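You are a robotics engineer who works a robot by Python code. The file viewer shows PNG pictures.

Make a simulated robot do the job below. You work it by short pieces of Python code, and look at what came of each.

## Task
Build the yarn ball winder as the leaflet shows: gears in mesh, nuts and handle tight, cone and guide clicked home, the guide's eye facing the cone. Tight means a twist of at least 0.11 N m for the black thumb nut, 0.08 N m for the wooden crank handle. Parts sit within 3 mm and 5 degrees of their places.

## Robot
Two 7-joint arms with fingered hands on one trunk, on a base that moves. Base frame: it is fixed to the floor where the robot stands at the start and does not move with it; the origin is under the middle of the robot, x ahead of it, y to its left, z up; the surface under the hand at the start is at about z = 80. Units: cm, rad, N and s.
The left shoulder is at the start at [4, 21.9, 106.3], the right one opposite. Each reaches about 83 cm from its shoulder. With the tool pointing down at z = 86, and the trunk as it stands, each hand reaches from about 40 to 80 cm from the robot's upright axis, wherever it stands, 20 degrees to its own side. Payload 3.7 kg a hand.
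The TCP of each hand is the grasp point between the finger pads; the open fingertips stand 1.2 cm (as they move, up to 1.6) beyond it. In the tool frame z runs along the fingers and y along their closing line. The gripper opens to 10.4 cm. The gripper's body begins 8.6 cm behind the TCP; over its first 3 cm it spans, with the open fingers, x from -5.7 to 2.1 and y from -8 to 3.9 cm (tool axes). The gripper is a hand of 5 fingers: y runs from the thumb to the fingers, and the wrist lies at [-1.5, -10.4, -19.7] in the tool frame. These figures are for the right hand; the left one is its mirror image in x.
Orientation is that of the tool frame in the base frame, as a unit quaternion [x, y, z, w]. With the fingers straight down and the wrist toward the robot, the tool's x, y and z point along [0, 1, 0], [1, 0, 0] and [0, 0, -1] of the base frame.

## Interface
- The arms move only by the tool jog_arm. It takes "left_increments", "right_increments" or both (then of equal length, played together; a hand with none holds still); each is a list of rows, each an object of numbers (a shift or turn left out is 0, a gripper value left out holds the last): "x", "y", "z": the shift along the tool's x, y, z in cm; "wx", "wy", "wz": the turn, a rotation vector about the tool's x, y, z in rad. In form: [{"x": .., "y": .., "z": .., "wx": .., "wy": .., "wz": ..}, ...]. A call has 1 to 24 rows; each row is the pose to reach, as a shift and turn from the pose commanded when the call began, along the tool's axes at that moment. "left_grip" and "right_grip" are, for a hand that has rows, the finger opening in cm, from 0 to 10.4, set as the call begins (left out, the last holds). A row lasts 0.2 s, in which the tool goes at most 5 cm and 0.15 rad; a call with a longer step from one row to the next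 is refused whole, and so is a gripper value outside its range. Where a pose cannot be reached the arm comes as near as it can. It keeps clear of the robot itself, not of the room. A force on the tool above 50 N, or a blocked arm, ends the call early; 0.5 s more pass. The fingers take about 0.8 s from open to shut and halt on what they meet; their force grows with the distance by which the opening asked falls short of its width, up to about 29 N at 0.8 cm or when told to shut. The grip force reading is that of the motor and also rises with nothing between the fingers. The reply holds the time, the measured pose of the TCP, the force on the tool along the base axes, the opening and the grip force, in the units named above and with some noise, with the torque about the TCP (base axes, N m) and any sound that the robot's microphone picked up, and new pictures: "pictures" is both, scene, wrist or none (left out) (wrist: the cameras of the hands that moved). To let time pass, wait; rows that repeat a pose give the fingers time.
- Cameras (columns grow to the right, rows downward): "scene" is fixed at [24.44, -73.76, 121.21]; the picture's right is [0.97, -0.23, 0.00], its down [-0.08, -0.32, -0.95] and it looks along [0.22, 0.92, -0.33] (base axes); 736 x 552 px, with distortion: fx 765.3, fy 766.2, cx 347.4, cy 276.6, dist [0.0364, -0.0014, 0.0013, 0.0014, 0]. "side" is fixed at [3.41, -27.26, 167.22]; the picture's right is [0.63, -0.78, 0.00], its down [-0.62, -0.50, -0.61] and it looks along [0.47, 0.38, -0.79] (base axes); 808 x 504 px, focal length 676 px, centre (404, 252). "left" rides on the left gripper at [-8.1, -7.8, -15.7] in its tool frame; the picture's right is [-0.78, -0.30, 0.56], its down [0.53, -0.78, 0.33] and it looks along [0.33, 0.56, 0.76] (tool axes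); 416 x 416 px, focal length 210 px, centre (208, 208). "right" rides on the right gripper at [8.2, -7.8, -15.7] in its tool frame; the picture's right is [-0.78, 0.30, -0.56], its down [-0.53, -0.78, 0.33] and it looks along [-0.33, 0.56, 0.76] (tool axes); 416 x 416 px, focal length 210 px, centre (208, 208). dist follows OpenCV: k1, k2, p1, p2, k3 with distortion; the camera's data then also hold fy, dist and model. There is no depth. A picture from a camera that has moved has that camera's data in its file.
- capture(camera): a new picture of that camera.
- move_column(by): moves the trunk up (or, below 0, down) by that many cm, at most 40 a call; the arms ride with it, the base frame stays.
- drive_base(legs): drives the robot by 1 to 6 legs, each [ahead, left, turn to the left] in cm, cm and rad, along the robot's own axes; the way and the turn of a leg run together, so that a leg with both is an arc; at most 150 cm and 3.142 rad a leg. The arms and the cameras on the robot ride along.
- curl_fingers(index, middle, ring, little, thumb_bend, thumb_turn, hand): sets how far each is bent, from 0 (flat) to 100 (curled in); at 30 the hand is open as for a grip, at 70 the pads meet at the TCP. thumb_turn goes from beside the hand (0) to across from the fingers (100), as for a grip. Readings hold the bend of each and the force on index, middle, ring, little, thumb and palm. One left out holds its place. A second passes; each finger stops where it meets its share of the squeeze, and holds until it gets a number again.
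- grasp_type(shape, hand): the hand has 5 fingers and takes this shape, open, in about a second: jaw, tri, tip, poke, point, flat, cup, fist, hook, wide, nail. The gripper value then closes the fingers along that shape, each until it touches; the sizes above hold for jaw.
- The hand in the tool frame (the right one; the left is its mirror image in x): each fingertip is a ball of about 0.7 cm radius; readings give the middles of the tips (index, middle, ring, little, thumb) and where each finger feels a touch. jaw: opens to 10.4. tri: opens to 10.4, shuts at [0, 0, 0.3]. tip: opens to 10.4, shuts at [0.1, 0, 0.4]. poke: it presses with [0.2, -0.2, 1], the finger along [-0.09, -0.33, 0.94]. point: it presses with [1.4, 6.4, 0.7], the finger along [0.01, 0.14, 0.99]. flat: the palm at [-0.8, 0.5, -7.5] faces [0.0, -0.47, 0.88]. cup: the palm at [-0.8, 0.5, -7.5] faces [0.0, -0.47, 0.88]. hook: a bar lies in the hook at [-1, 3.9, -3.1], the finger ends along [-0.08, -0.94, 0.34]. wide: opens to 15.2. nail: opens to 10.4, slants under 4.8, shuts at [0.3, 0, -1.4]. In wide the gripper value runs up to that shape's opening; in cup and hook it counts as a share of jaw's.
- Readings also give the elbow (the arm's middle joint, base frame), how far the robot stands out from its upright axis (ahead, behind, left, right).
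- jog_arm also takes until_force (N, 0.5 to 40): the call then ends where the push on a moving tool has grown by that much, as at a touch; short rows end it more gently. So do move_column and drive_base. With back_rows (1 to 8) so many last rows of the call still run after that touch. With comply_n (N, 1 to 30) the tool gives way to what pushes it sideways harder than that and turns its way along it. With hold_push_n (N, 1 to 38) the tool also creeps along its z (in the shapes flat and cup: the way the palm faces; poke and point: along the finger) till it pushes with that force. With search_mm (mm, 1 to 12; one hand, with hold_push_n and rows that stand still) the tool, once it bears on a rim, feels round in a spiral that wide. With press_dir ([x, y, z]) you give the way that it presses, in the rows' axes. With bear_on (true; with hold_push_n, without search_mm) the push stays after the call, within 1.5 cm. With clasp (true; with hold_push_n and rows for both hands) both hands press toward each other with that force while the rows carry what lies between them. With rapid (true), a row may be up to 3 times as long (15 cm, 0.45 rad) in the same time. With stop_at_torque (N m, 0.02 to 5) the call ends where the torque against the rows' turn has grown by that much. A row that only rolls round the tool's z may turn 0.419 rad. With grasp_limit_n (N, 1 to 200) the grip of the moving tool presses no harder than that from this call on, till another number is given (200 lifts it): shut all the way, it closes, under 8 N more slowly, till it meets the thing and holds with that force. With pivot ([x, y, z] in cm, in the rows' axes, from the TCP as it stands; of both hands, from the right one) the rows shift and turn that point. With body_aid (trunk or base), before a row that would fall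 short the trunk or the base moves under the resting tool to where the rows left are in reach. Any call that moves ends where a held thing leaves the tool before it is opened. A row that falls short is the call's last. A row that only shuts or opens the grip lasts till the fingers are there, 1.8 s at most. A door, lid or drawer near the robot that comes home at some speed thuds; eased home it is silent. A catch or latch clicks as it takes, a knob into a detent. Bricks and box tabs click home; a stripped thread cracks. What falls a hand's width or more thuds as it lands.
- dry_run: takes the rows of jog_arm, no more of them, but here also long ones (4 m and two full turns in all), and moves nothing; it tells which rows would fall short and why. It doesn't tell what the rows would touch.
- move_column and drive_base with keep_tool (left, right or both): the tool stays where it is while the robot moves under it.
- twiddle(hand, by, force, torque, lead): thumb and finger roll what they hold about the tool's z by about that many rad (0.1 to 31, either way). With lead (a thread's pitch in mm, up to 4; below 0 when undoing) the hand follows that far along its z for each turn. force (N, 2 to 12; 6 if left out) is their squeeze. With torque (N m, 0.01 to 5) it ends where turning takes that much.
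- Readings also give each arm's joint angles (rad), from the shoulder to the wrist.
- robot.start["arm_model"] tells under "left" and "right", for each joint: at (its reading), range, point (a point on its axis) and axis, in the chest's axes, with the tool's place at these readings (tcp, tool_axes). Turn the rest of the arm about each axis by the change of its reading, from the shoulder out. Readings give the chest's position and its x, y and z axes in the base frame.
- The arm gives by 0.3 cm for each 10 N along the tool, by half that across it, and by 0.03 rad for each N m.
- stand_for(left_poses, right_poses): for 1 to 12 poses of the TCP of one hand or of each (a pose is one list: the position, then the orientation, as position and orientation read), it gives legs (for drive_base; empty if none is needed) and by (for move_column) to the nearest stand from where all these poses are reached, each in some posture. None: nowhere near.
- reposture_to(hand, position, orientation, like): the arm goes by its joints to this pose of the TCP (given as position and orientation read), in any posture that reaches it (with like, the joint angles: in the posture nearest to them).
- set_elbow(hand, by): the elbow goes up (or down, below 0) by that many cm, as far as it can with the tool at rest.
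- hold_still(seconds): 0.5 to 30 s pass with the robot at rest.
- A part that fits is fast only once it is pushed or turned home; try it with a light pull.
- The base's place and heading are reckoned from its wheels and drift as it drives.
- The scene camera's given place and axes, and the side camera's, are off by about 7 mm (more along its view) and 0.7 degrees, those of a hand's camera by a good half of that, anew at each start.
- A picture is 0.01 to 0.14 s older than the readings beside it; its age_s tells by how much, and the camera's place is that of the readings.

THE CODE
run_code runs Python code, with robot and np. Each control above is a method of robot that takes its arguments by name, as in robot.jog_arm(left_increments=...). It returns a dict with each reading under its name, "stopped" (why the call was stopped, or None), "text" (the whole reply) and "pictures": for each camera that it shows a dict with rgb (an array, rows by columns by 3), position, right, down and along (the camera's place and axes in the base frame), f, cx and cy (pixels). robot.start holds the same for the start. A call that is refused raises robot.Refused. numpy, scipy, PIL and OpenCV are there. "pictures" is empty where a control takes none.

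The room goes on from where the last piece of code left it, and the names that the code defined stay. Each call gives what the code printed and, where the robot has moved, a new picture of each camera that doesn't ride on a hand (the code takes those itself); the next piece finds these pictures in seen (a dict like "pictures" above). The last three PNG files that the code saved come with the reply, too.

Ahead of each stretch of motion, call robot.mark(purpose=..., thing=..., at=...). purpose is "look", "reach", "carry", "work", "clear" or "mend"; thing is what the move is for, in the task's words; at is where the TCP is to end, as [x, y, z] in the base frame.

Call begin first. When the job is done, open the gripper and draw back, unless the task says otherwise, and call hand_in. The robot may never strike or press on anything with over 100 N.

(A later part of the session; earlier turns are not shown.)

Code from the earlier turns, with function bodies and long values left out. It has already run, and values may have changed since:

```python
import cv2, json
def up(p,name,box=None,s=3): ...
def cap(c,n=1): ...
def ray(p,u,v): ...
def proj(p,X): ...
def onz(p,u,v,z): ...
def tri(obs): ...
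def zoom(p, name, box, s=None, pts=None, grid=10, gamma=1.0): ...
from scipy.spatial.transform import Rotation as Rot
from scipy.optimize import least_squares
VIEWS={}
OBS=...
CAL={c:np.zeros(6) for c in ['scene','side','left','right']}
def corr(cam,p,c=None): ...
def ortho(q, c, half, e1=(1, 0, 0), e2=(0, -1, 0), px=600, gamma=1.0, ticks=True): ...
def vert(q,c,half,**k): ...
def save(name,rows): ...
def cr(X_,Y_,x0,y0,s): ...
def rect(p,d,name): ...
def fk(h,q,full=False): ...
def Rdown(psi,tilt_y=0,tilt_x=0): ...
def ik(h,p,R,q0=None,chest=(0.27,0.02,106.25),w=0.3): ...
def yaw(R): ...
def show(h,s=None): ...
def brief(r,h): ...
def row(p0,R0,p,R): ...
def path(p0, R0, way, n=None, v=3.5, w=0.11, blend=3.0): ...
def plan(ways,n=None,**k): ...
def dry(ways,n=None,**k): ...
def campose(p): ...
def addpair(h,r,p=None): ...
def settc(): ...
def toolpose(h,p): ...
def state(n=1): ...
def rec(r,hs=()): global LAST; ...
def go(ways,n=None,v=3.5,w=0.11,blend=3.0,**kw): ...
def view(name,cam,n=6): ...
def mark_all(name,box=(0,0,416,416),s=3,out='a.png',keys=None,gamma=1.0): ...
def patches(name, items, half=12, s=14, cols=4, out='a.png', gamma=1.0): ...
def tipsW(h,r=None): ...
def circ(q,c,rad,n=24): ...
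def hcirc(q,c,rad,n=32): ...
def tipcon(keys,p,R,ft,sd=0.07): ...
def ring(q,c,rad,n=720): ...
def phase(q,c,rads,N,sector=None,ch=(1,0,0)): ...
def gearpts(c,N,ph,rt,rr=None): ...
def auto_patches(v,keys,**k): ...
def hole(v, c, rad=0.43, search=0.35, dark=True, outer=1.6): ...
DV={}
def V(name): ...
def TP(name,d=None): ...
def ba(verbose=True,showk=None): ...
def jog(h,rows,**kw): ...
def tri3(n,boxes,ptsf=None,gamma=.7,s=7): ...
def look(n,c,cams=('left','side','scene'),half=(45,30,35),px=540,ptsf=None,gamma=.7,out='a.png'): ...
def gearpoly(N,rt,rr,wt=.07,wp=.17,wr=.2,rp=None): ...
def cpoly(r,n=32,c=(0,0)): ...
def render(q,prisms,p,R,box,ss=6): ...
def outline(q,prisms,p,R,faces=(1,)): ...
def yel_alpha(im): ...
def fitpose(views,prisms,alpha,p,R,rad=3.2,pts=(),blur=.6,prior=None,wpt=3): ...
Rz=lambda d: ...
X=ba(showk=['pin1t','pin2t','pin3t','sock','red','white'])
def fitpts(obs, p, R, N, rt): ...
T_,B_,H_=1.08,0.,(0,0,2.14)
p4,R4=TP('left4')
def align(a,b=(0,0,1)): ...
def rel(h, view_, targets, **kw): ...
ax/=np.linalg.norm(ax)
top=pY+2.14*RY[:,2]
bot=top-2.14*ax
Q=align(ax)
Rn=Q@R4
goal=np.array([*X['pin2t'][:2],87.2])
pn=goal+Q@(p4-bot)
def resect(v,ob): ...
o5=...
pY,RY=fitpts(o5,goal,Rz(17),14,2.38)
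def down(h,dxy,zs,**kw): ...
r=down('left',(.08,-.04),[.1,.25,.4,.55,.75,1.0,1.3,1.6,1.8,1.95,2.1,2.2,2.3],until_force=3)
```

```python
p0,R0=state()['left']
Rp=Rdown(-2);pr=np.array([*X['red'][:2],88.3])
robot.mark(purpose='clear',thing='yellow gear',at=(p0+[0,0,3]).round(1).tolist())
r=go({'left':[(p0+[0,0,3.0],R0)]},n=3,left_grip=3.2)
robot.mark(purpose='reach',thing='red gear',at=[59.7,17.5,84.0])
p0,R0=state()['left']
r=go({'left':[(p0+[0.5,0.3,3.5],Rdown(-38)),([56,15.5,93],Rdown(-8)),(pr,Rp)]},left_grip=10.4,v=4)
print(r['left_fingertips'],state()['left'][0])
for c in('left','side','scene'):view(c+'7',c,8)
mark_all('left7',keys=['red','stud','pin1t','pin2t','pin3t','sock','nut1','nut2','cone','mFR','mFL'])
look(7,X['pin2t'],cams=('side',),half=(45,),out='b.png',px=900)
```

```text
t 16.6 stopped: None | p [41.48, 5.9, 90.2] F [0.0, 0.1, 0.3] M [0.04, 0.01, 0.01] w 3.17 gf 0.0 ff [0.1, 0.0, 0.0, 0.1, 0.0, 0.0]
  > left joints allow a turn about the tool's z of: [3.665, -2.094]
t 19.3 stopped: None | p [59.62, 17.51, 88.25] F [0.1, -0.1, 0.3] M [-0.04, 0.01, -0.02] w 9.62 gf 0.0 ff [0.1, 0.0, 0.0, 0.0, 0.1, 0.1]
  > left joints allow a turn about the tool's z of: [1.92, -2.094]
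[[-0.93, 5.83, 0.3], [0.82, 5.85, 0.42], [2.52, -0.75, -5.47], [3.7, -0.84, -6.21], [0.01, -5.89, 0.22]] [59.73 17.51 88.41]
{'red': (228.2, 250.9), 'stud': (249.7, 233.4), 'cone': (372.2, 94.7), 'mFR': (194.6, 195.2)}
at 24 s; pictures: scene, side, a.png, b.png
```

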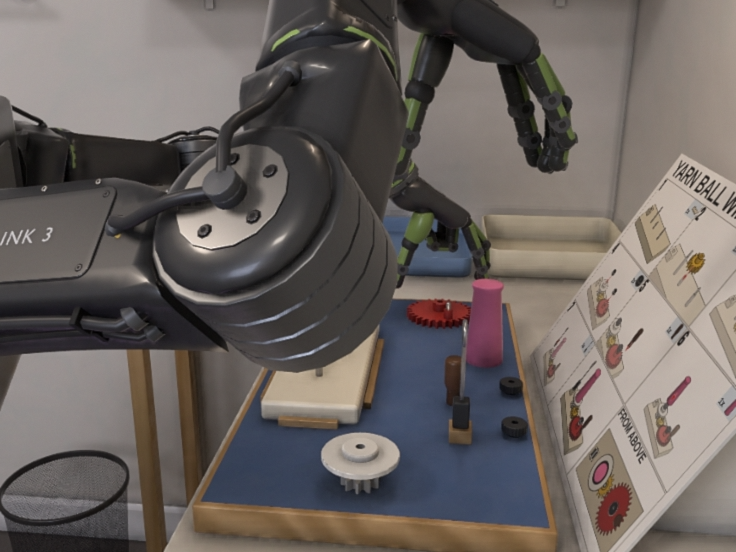

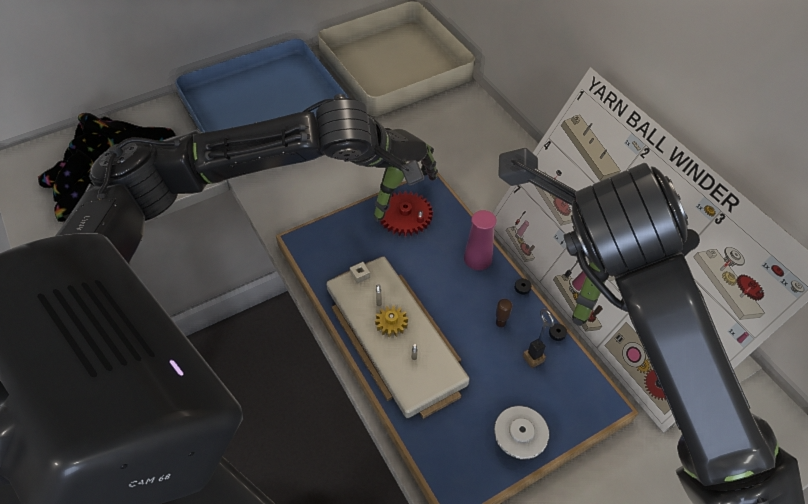

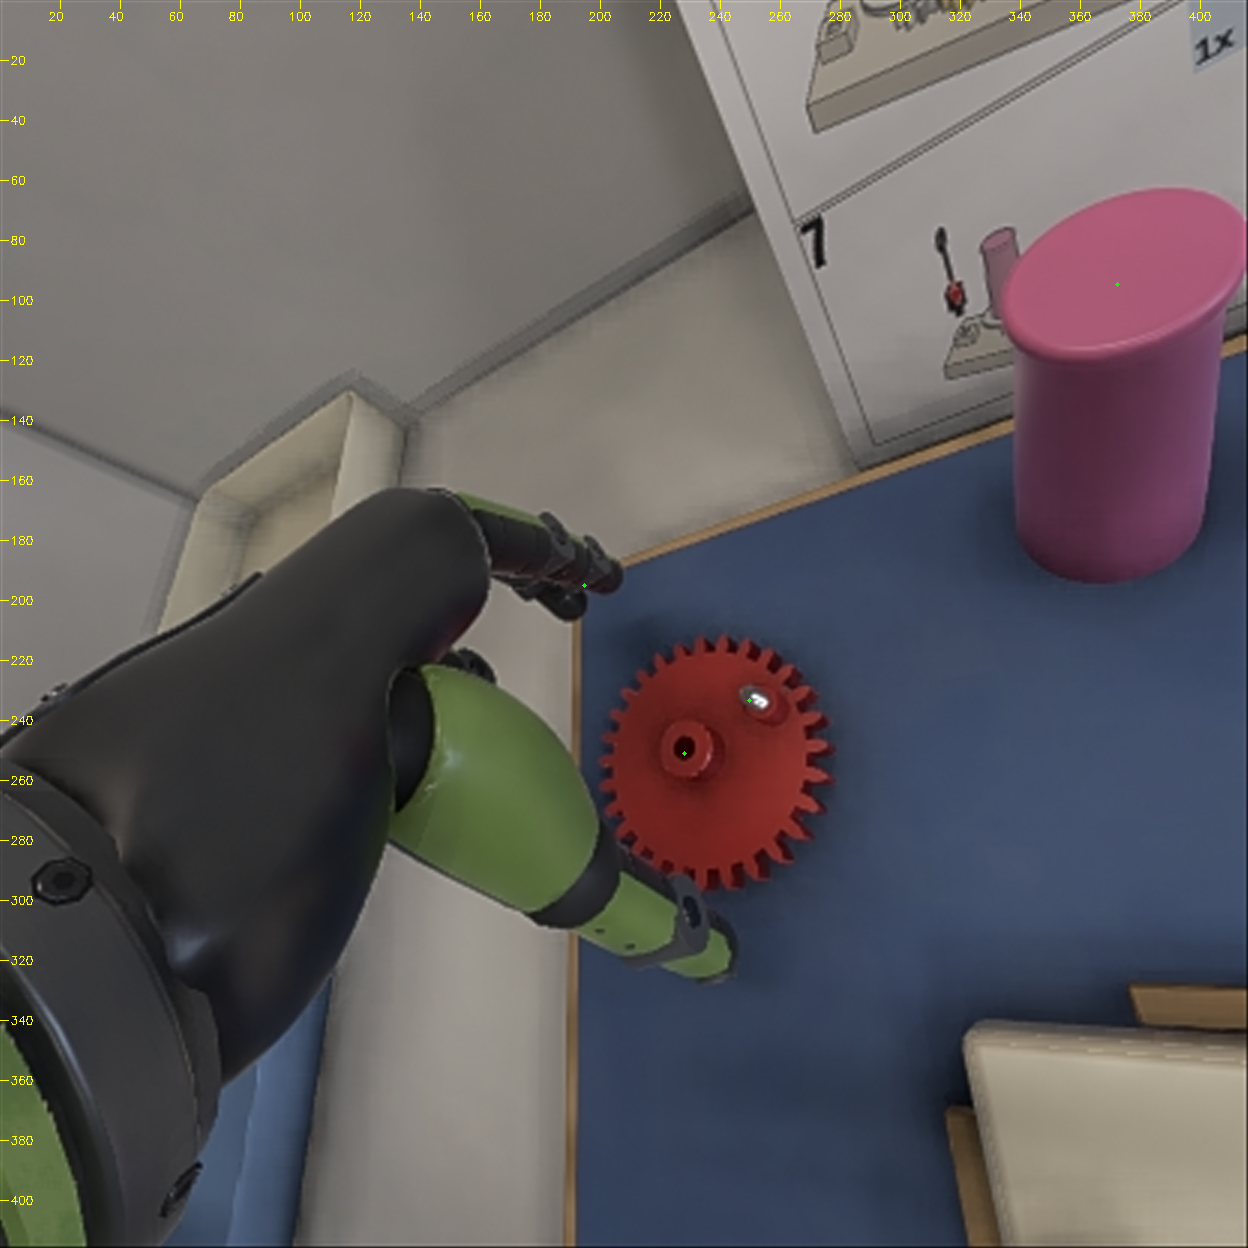

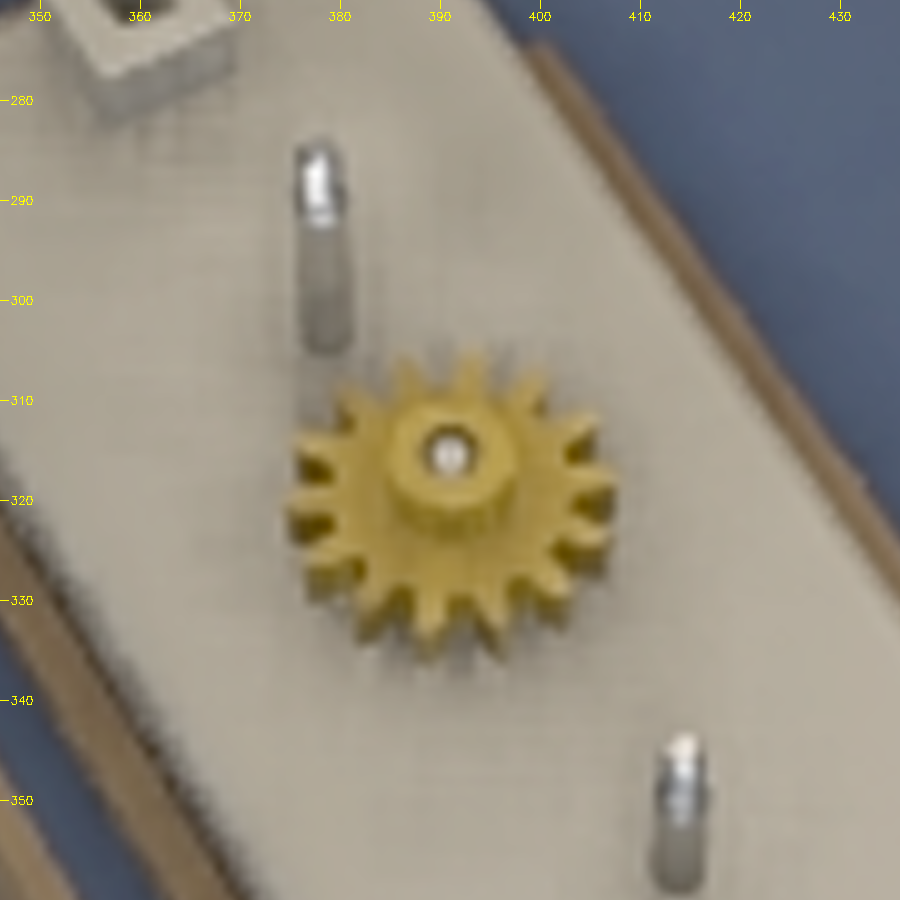

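```python
for z in(86.0,86.1,86.2,86.3): print(z,np.round(phase(V('side7'),[*X['pin2t'][:2],z],(2.05,2.15,2.25),14,ch=(0,0,-1)),2),np.round(phase(V('side7'),[*X['pin2t'][:2],z],(2.05,2.15,2.25),14),2))
h7=hole('left7',X['red'],.43);print(h7)
resect('left7',dict(red=h7))
p7,R7=TP('left7');W=onz(V('left7'),*h7,85.06);print(W,R7.T@(W-p7))
for z in(83.6,83.7,83.8,83.9,84): print(z,np.round(phase(V('left7'),[*W[:2],z],(4.15,4.25,4.35),28),2))
goal=np.array([W[0],W[1],84.0])-Rp@[0,0.1,0]
tg=[(np.array([*(p7+(goal-p7)*min(1,f))[:2],z]),Rp) for f,z in((.4,87.9),(.8,87.2),(1,86.4),(1,85.7),(1,85.1),(1,84.7),(1,84.4),(1,84.25),(1,84.12),(1,84.02))]
r=rel('left','left7',tg,until_force=2)
print(r['left_fingertips'],state()['left'][0])
for c in('left','side','scene'):view(c+'8',c,6)
look(8,X['red']-[0,0,1],half=(90,54,54))
```

```text
86.0 [-7.56  5.9 ] [ 5.44 12.67]
86.1 [-7.59  6.1 ] [ 5.38 11.78]
86.2 [-7.63  5.47] [5.32 9.65]
86.3 [-7.71  4.2 ] [5.23 6.67]
(227.97, 249.17)
left7 true-read [-0.13  0.06 -0.04] res [0.  0.2] tool [59.6  17.57 88.39]
[59.67 17.49 85.06] [-0.09  0.09  3.33]
83.6 [ 0.3  13.63]
83.7 [ 0.23 15.37]
83.8 [ 0.16 15.97]
83.9 [ 0.1  15.37]
84 [ 0.02 13.73]
t 28.9 stopped: None | p [59.64, 17.34, 83.95] F [-0.8, -0.1, 0.0] M [0.0, -0.03, 0.0] w 9.62 gf 0.0 ff [0.0, 0.8, 0.0, 0.1, 0.1, 0.0]
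  > left_touch: [-, [1.29, 6.28, 1.24], -, -, -]
  > left joints allow a turn about the tool's z of: [1.92, -2.094]
[[-0.93, 5.83, 0.3], [0.82, 5.85, 0.42], [2.52, -0.75, -5.47], [3.7, -0.84, -6.21], [0.01, -5.89, 0.22]] [59.85 17.36 83.85]
at 33 s; pictures: scene, side, a.png
```

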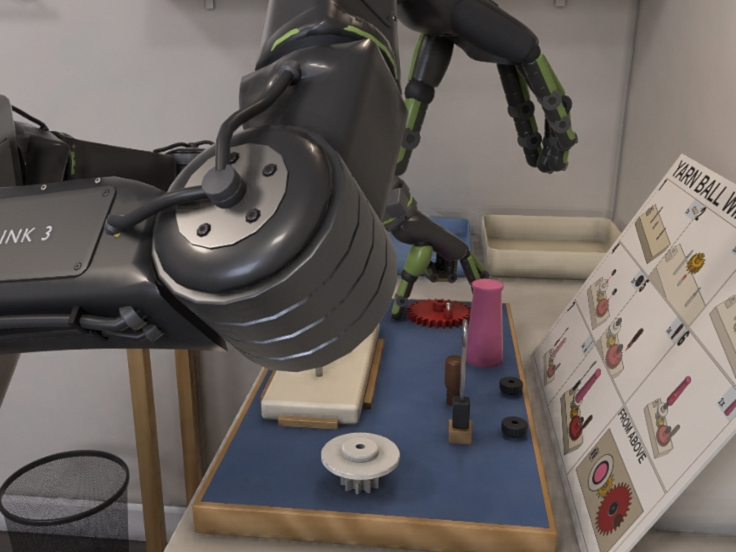

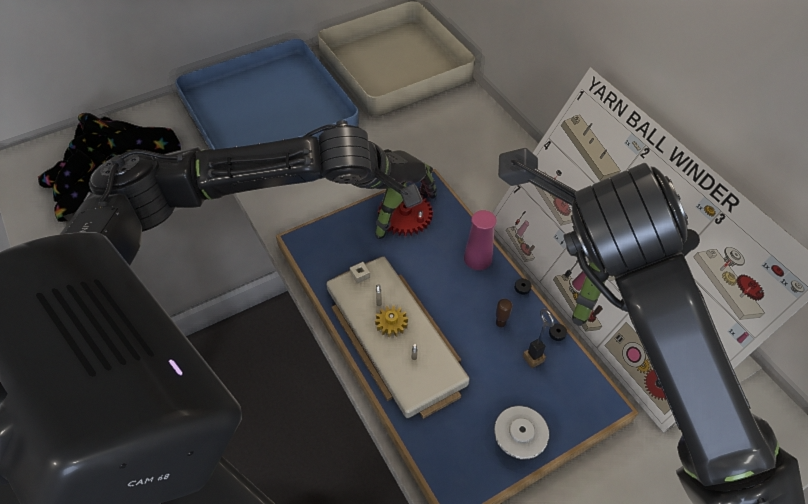

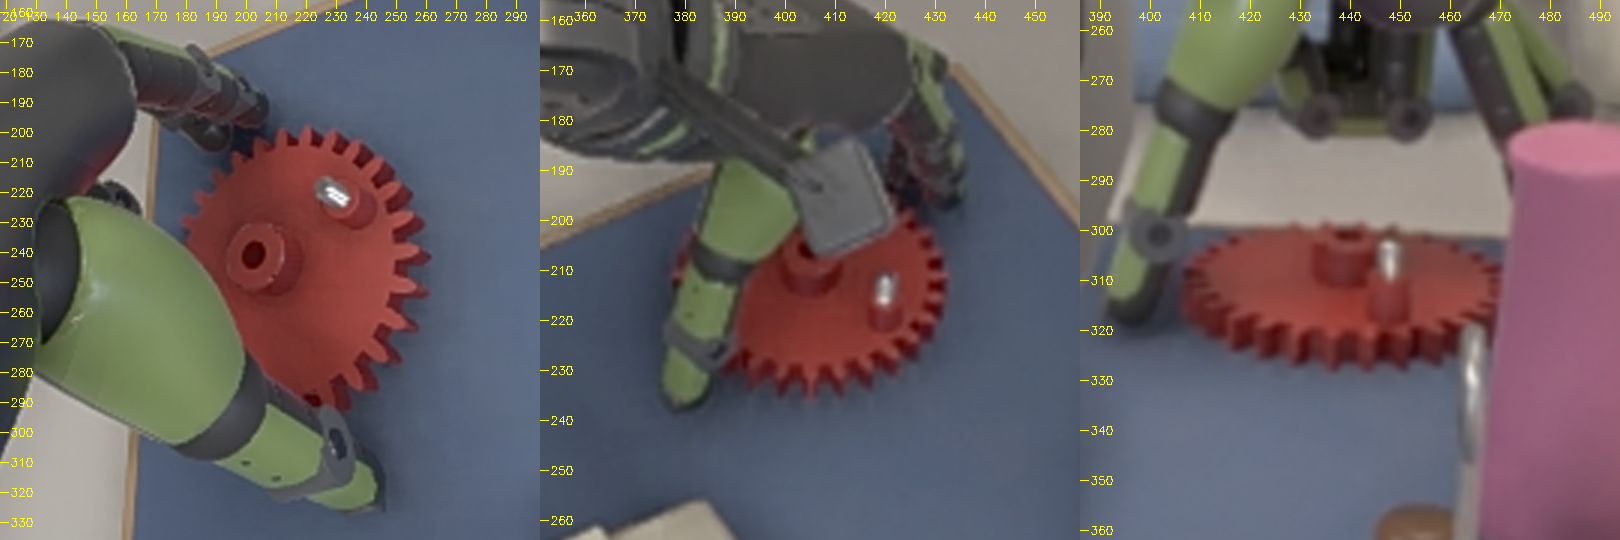

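```python
r=jog('left',[dict(z=-0.1)]*4,left_grip=0,grasp_limit_n=14)
print(r['left_fingertips'],state()['left'][0])
for c in('left','side','scene'):view(c+'9',c,6)
look(9,X['red']-[0,0,1],half=(67,54,54))
h9=hole('left9',X['red'],.43);print(h9,hole('left8',X['red'],.43))
```

```text
t 35.9 stopped: None | p [59.63, 17.36, 84.0] F [0.1, -0.6, 0.6] M [0.0, 0.09, 0.03] w 7.89 gf 14.1 ff [5.3, 3.4, 0.0, 0.0, 11.9, 0.1]
  > left_touch: [[-0.65, 4.52, 0.34], [0.79, 4.29, 0.38], -, -, [0.04, -4.39, 0.34]]
  > left joints allow a turn about the tool's z of: [1.92, -2.094]
[[-0.89, 4.88, 0.42], [0.92, 4.79, 0.47], [2.51, -0.67, -5.73], [3.57, -0.78, -6.33], [0.04, -4.73, 0.3]] [59.8  17.41 83.99]
(203.08, 240.73) (202.47, 240.77)
at 36 s; pictures: scene, side, a.png
```

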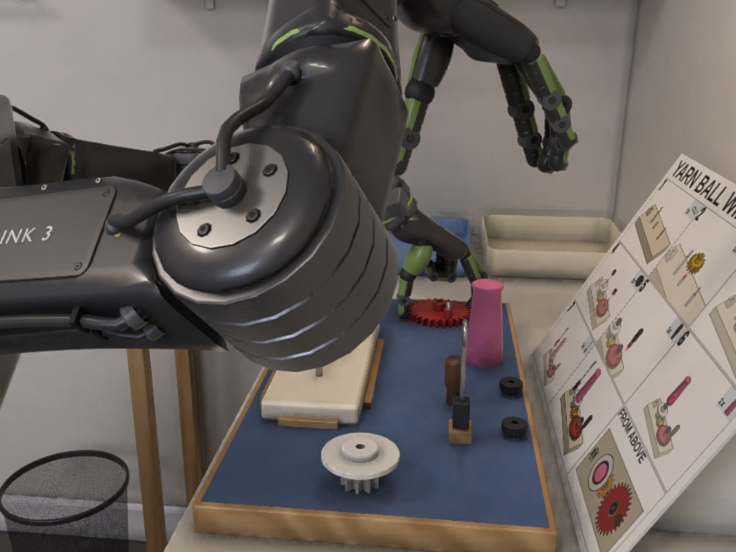

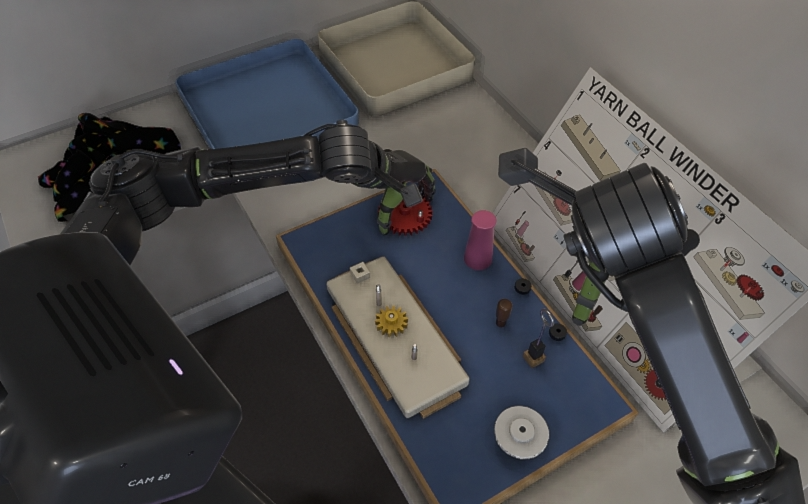

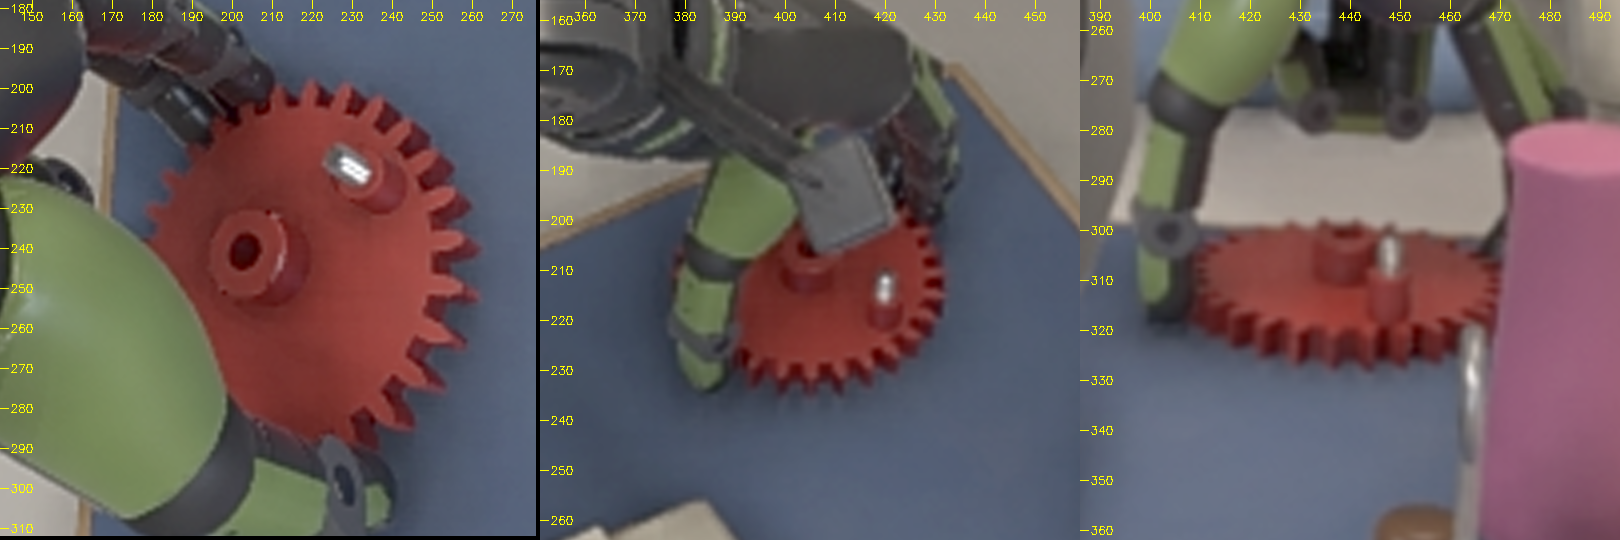

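```python
resect('left9',dict(red=h9));p9,R9=TP('left9');gR=R9.T@(np.array([*X['red'][:2],82.71])-p9);print(gR,phase(V('left9'),[*X['red'][:2],83.8],(4.15,4.25,4.35),28,sector=(-90,80)))
R=Rdown(-24.1);tgt=np.array([*X['pin3t'][:2],89.0])-R@gR
robot.mark(purpose='carry',thing='red gear',at=(tgt-[0,0,3.9]).round(1).tolist())
p0=state()['left'][0]
ways={'left':[(p0+[-0.3,0,8.8],Rdown(-4)),(np.array([tgt[0]+.6,tgt[1]+.6,93.3]),Rdown(-23)),(tgt,R)]}
r=go(ways,v=3.0,blend=3.5)
print(tgt,state()['left'][0],r['left_fingertips'])
for c in('left','side','scene'):view(c+'10',c,8)
look(10,X['pin3t']+[0,0,1],half=(67,54,54))
mark_all('left10',keys=['white','pin1t','pin2t','pin3t','pin3b','sock','nut1','nut2','cone','mNR','mNL'],out='b.png')
```

```text
left9 true-read [-0.14  0.13 -0.02] res [-0.   0.2] tool [59.66 17.54 83.97]
[-0.04 -0.01  1.26] (np.float64(2.226579059055864), np.float64(18.058904202295817))
t 39.8 stopped: None | p [39.12, -0.59, 90.3] F [0.0, 0.1, -0.8] M [0.02, -0.03, 0.0] w 7.9 gf 13.9 ff [9.7, 10.3, 0.0, 0.1, 16.9, 0.0]
  > left_touch: [[-0.69, 4.45, 0.49], [0.77, 4.5, 0.53], -, -, [-0.05, -4.35, 0.4]]
  > left joints allow a turn about the tool's z of: [4.014, -2.269]
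[39.17 -0.41 90.26] [39.11 -0.5  90.17] [[-0.9, 4.75, 0.48], [1.0, 4.7, 0.38], [2.47, -0.41, -6.53], [3.65, -0.66, -7.11], [0.0, -4.61, 0.27]]
{'white': (335.8, 110.6), 'pin1t': (140.1, 292.8), 'pin2t': (181.9, 278.7), 'pin3t': (219.0, 247.5), 'pin3b': (235.1, 253.0), 'sock': (131.2, 313.4), 'nut1': (176.0, 157.3), 'nut2': (216.7, 122.4), 'cone': (103.7, 175.0), 'mNR': (292.9, 54.3)}
at 40 s; pictures: scene, side, a.png, b.png
```

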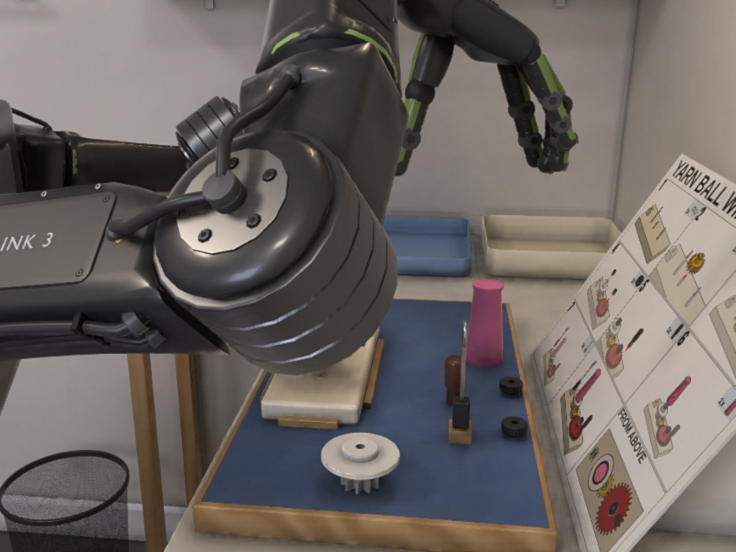

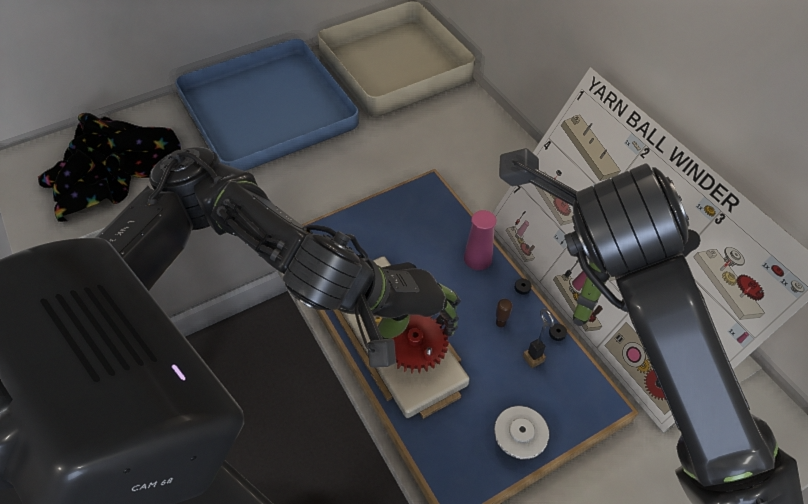

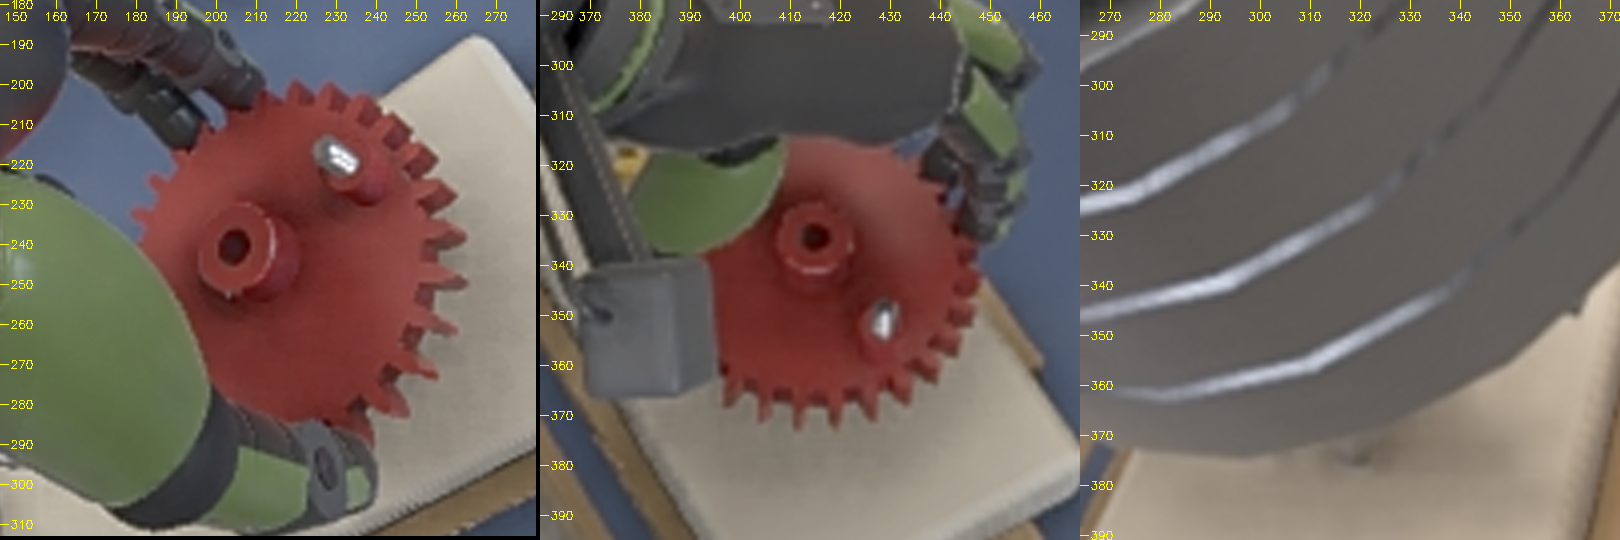

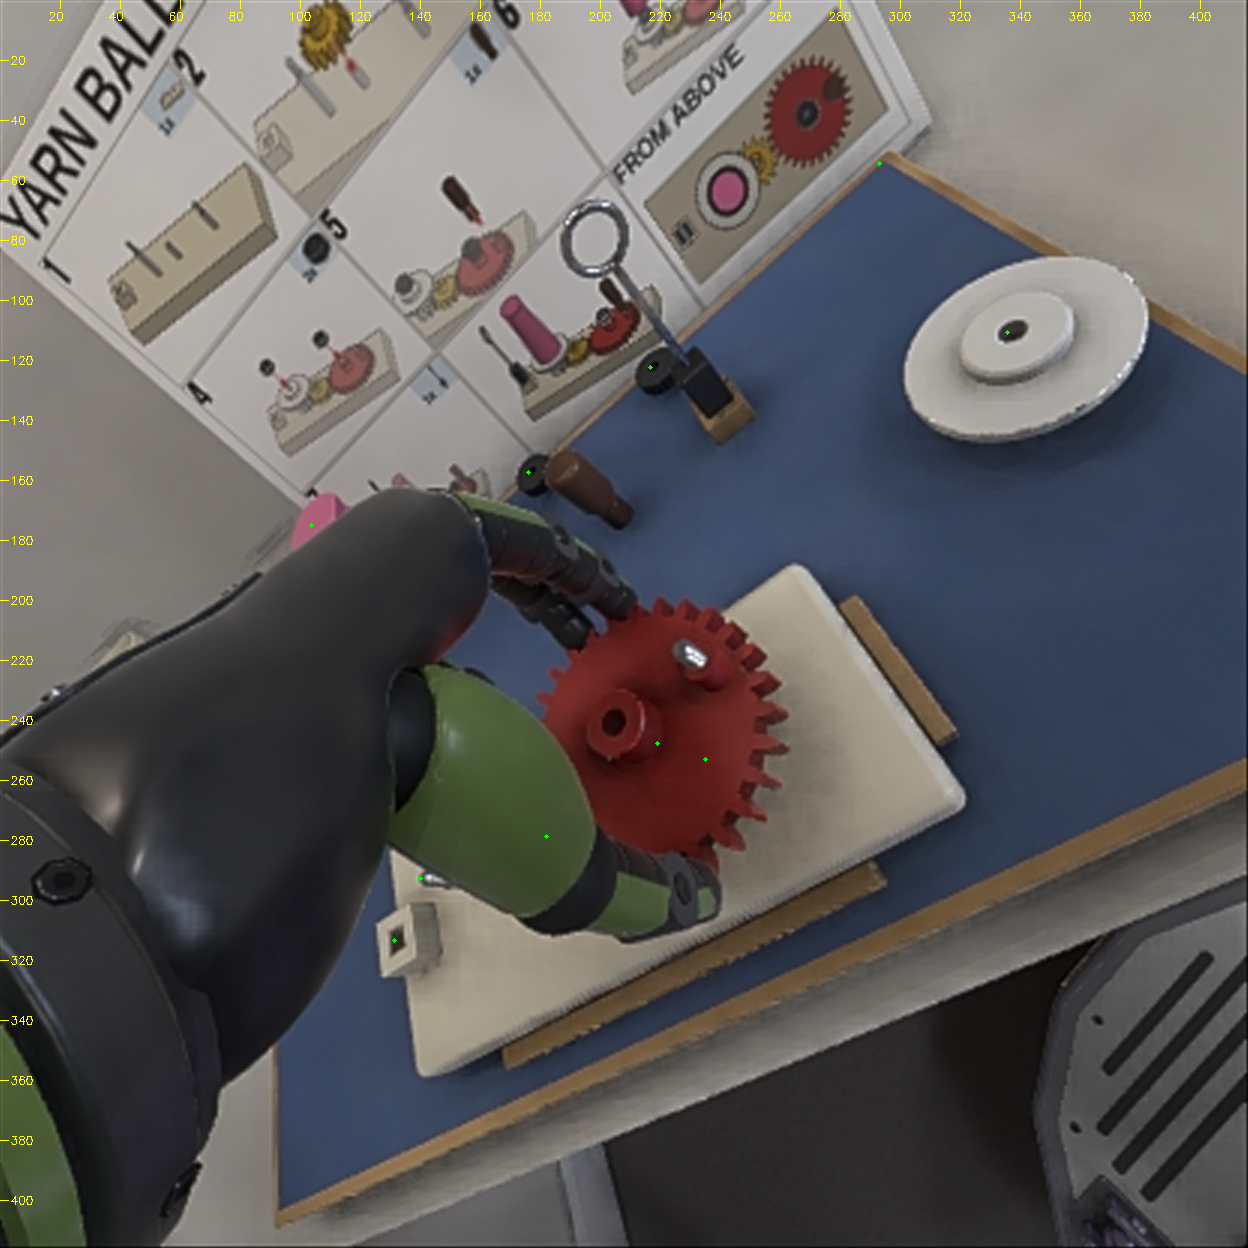

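```python
patches('a',auto_patches('left10',['pin1t','sock','mNR','mFL']),half=16,s=10,gamma=.8,out='b.png')
ob=dict(white=hole('left10',X['white'],.43),nut1=hole('left10',X['nut1'],.3),nut2=hole('left10',X['nut2'],.3),sock=hole('left10',X['sock'],.5));print(ob)
resect('left10',ob)
c=np.array([*X['pin3t'][:2],91.3]);hl=hole('left10',c,.43);hs=hole('side10',c,.43);T=tri([(V('left10'),*hl),(V('side10'),*hs)]);print(hl,hs,T)
def red_alpha(im):
    im=im.astype(float);s=im.sum(2)+1;ch=(im[...,0]-im[...,1])
    a=np.clip(ch/s/0.30,0,1);a=np.where(ch/s<.05,0,a)
    occ=((im.max(2)<110)&(ch/s<0.1)&(im[...,2]-im[...,0]<12))|((im[...,1]>im[...,0]+4)&(im[...,1]>im[...,2]+10))
    m=cv2.dilate(occ.astype(np.uint8),np.ones((3,3)))==0
    core=cv2.morphologyEx((a>.5).astype(np.uint8),cv2.MORPH_CLOSE,np.ones((13,13)));core=cv2.erode(core,np.ones((7,7)))
    return a,m&(core==0)
RED=[(gearpoly(28,4.5,3.82),0,1.1),(cpoly(1.0),1.1,2.35)]
_=fitpose(['left7','side0'],RED,red_alpha,np.array([*X['red'][:2],82.71]),Rz(0),rad=5.3,pts=[('left7',(0,0,2.35),h7),('side0',(0,0,2.35),OBS['side0']['red'])])
pR,RR=fitpose(['left10','side10'],RED,red_alpha,T[0]-[0,0,2.35],Rz(-21),rad=5.3,pts=[('left10',(0,0,2.35),hl),('side10',(0,0,2.35),hs)])
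print(X['pin3t'],X['pin3b'])
```

```text
{'white': (337.46, 110.21), 'nut1': (177.01, 156.98), 'nut2': (217.86, 121.97), 'sock': (132.16, 313.2)}
left10 true-read [0.07 0.09 0.04] res [ 0.  -0.  -0.1  0.  -0.2  0.1  0.  -0.1] tool [39.18 -0.41 90.21]
(204.41, 240.63) (415.06, 334.42) (array([39.18, -0.53, 91.15]), [0.01, 0.01])
cost 7.7 p [59.6  17.44 82.96] axis [-0.01 -0.02  1.  ] tilt 1.6 phase -0.1
cost 50.6 p [39.44 -0.35 88.57] axis [-0.04 -0.04  1.  ] tilt 3.5 phase -17.6
[39.15 -0.45 88.43] [39.15 -0.46 85.08]
at 40 s; pictures: b.png, a.png
```

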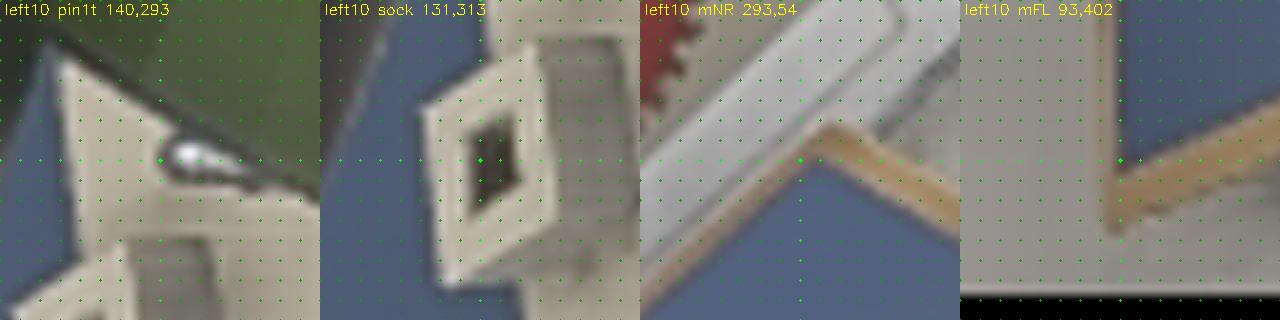

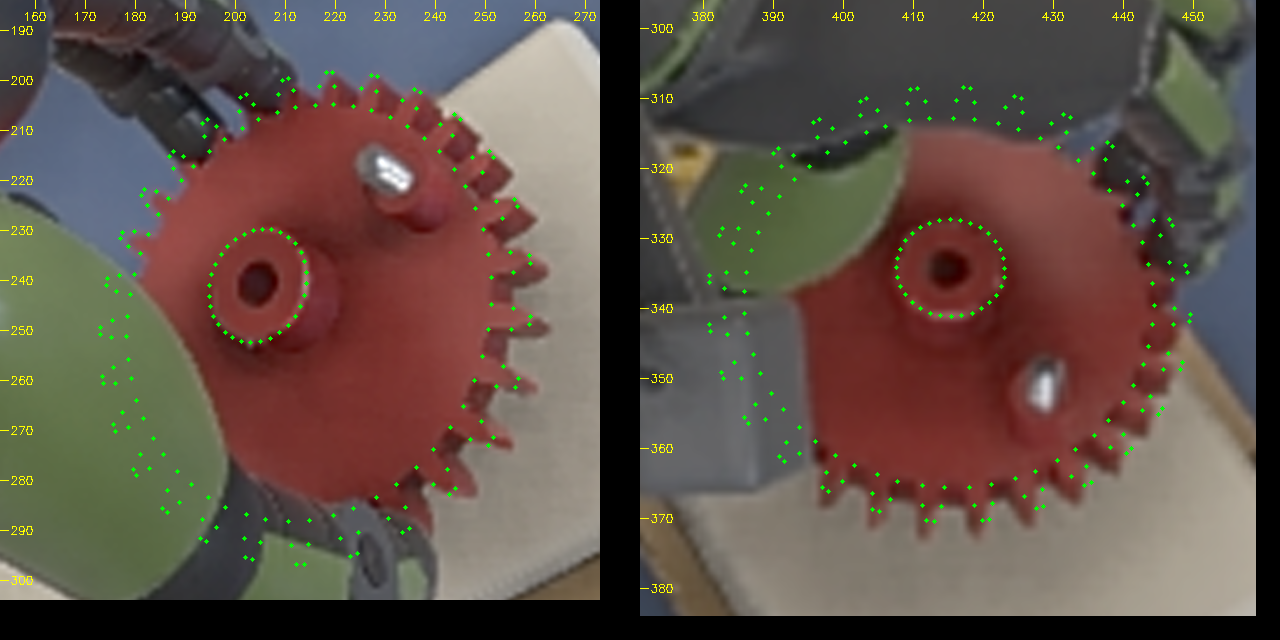

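```python
c=[T[0][0],T[0][1]]
for v in('left10','side10'):
    for z in(89.8,89.9,90.0):
        print(v,z,[np.round(phase(V(v),[*c,z],(4.1,4.2,4.3),28,sector=(sc,30),ch=(1,-1,0)),1) for sc in(-170,-140,-110,-80,-50,10,40)])
save('a.png',[[ortho(V('left10'),[*c,89.9],5,px=750,gamma=.7),ortho(V('side10'),[*c,89.9],5,px=750,gamma=.7)]])
```

```text
left10 89.8 [array([-4.6, 10.5]), array([-5.6,  9.4]), array([-6.4,  6.7]), array([-5.7,  7.8]), array([-4.9,  9. ]), array([-3.6, 13.7]), array([-3.8,  3.5])]
left10 89.9 [array([-4.5, 10.2]), array([-5.8,  9. ]), array([6. , 6.7]), array([6.3, 7.9]), array([-5.7,  8.3]), array([-3.8, 13. ]), array([-3.7,  3.6])]
left10 90.0 [array([-4.4,  9.6]), array([-5.9,  8.4]), array([5.4, 6.5]), array([5.4, 7.9]), array([6.4, 7.4]), array([-3.9, 11.2]), array([-3.7,  3.2])]
side10 89.8 [array([-5.5,  4.6]), array([-5.8,  6.6]), array([6.2, 6.3]), array([6.3, 3.6]), array([-5.2,  3.3]), array([-2.5,  2.5]), array([5.9, 0.1])]
side10 89.9 [array([-5.4,  4.5]), array([-5.8,  6.3]), array([6., 6.]), array([5.8, 3.6]), array([-5.9,  3.3]), array([-3. ,  2.2]), array([3. , 0.1])]
side10 90.0 [array([-5.3,  4.3]), array([-5.8,  6. ]), array([5.8, 5.6]), array([5.2, 3.6]), array([6.3, 3.3]), array([-3.4,  1.8]), array([2.6, 0.1])]
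at 40 s; pictures: a.png
```

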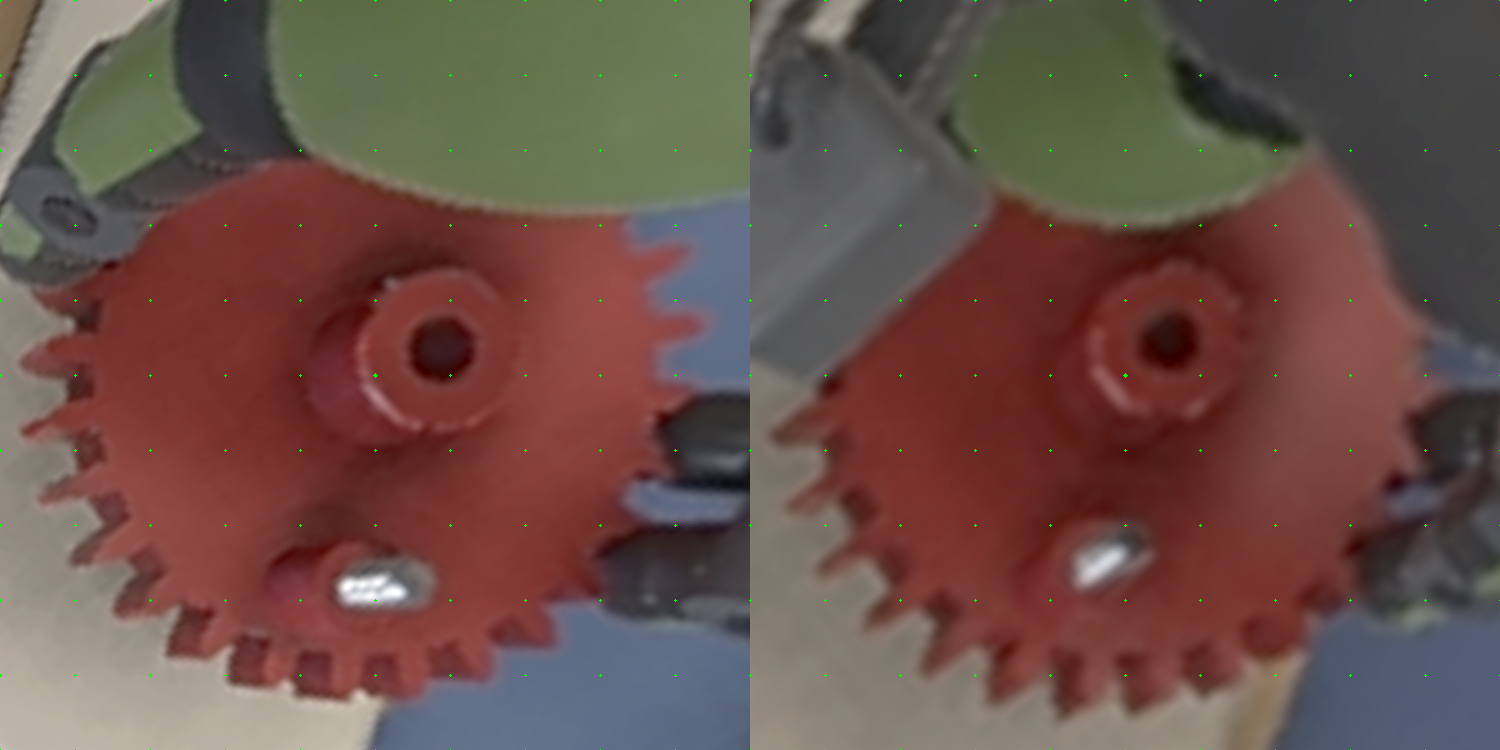

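```python
p10,R10=TP('left10');ax=np.array([-.025,-.045,1]);bot=T[0]-2.35*ax/np.linalg.norm(ax)
Q=Rz(-4.8)@align(ax);Rn=Q@R10
f=lambda z:(np.array([*X['pin3t'][:2],z])+Q@(p10-bot),Rn)
tg=path(p10,R10,[f(88.7)],n=2)+[f(z) for z in(88.5,88.3,88.1,87.85,87.6,87.4,87.2,86.9,86.6,86.35,86.15,86.0,85.8,85.55,85.3,85.15,85.0,84.88)]
print(tg[-1][0])
r=rel('left','left10',tg,until_force=4)
print(r['left_fingertips'],state()['left'][0])
for c in('left','side','scene'):view(c+'11',c,8)
look(11,X['pin3t']-[0,0,2],half=(67,54,54),ptsf=lambda q:proj(q,[[*X['pin3t'][:2],z] for z in(85.05,87.4,88.43)]))
```

```text
[39.14 -0.37 86.29]
t 42.7 stopped: stopped in row 12 (left hand): the force on the tool changed by as much as was asked; the commanded pose now lies on the row's line, as far along as the tool got | p [38.99, -0.58, 88.36] F [0.2, -0.2, -0.4] M [0.03, -0.04, -0.01] w 7.79 gf 13.8 ff [12.2, 12.0, 0.0, 0.0, 17.8, 0.1]
  > left_touch: [[-0.62, 4.51, 0.5], [0.61, 4.54, 0.47], -, -, [0.0, -4.28, 0.38]]
  > left joints allow a turn about the tool's z of: [3.84, -2.443]
  > stopped in row 12 (left hand): the force on the tool changed by as much as was asked; the commanded pose now lies on the row's line, as far along as the tool got
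[[-0.91, 4.63, 0.39], [1.0, 4.7, 0.38], [2.47, -0.41, -6.53], [3.65, -0.66, -7.11], [0.0, -4.61, 0.27]] [39.17 -0.53 88.47]
at 43 s; pictures: scene, side, a.png
```

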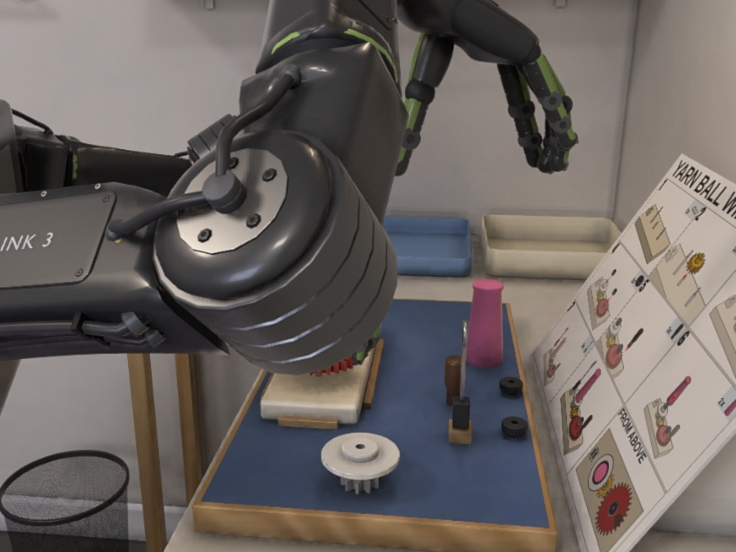

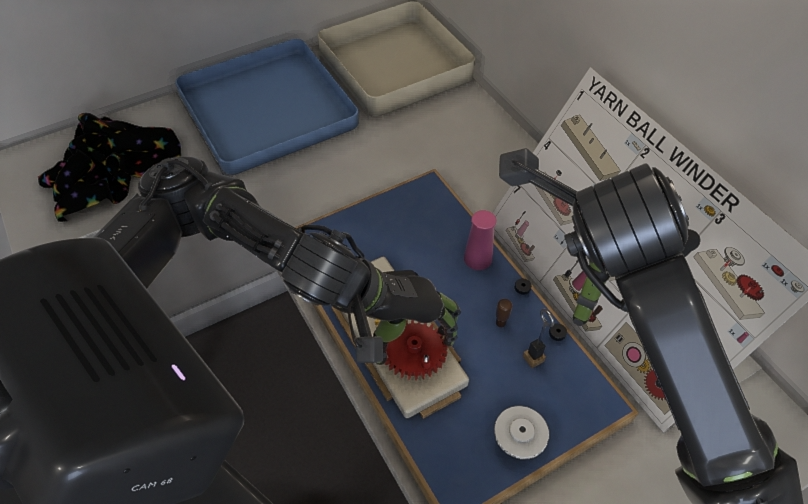

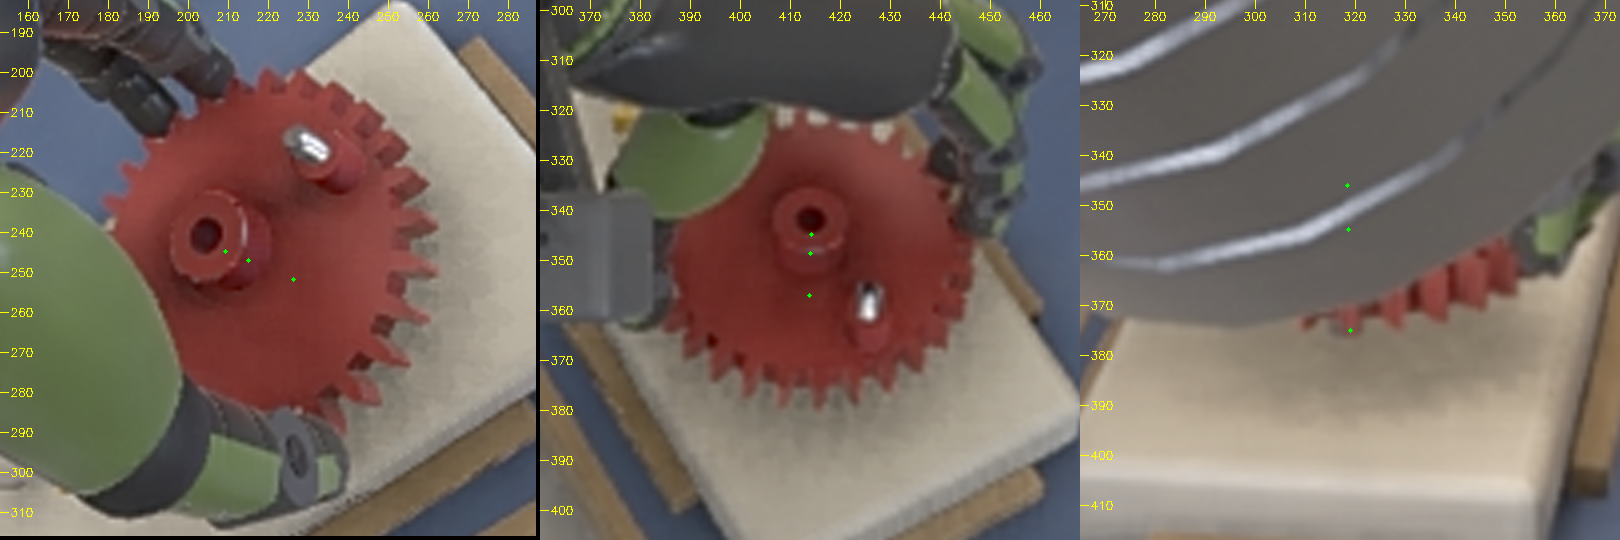

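```python
r=down('left',(0,0),[.2,.45,.7,.9,1.1,1.35,1.6,1.8,1.95,2.08,2.2],until_force=5)
print(r['left_fingertips'],state()['left'][0])
for c in('left','side','scene'):view(c+'12',c,8)
look(12,X['pin3t']-[0,0,2],half=(67,54,54),ptsf=lambda q:proj(q,[[*X['pin3t'][:2],z] for z in(85.05,87.4,88.43)]))
```

```text
t 45.0 stopped: None | p [39.08, -0.58, 86.45] F [-0.3, -0.3, 2.5] M [-0.04, -0.12, -0.01] w 7.75 gf 14.4 ff [12.6, 13.3, 0.1, 0.1, 18.4, 0.0]
  > left_touch: [[-0.56, 4.46, 0.45], [0.72, 4.42, 0.54], -, -, [0.06, -4.26, 0.4]]
  > left joints allow a turn about the tool's z of: [3.84, -1.92]
[[-0.91, 4.63, 0.39], [0.93, 4.61, 0.37], [2.47, -0.41, -6.53], [3.65, -0.66, -7.11], [0.0, -4.61, 0.27]] [39.18 -0.49 86.47]
at 45 s; pictures: scene, side, a.png
```

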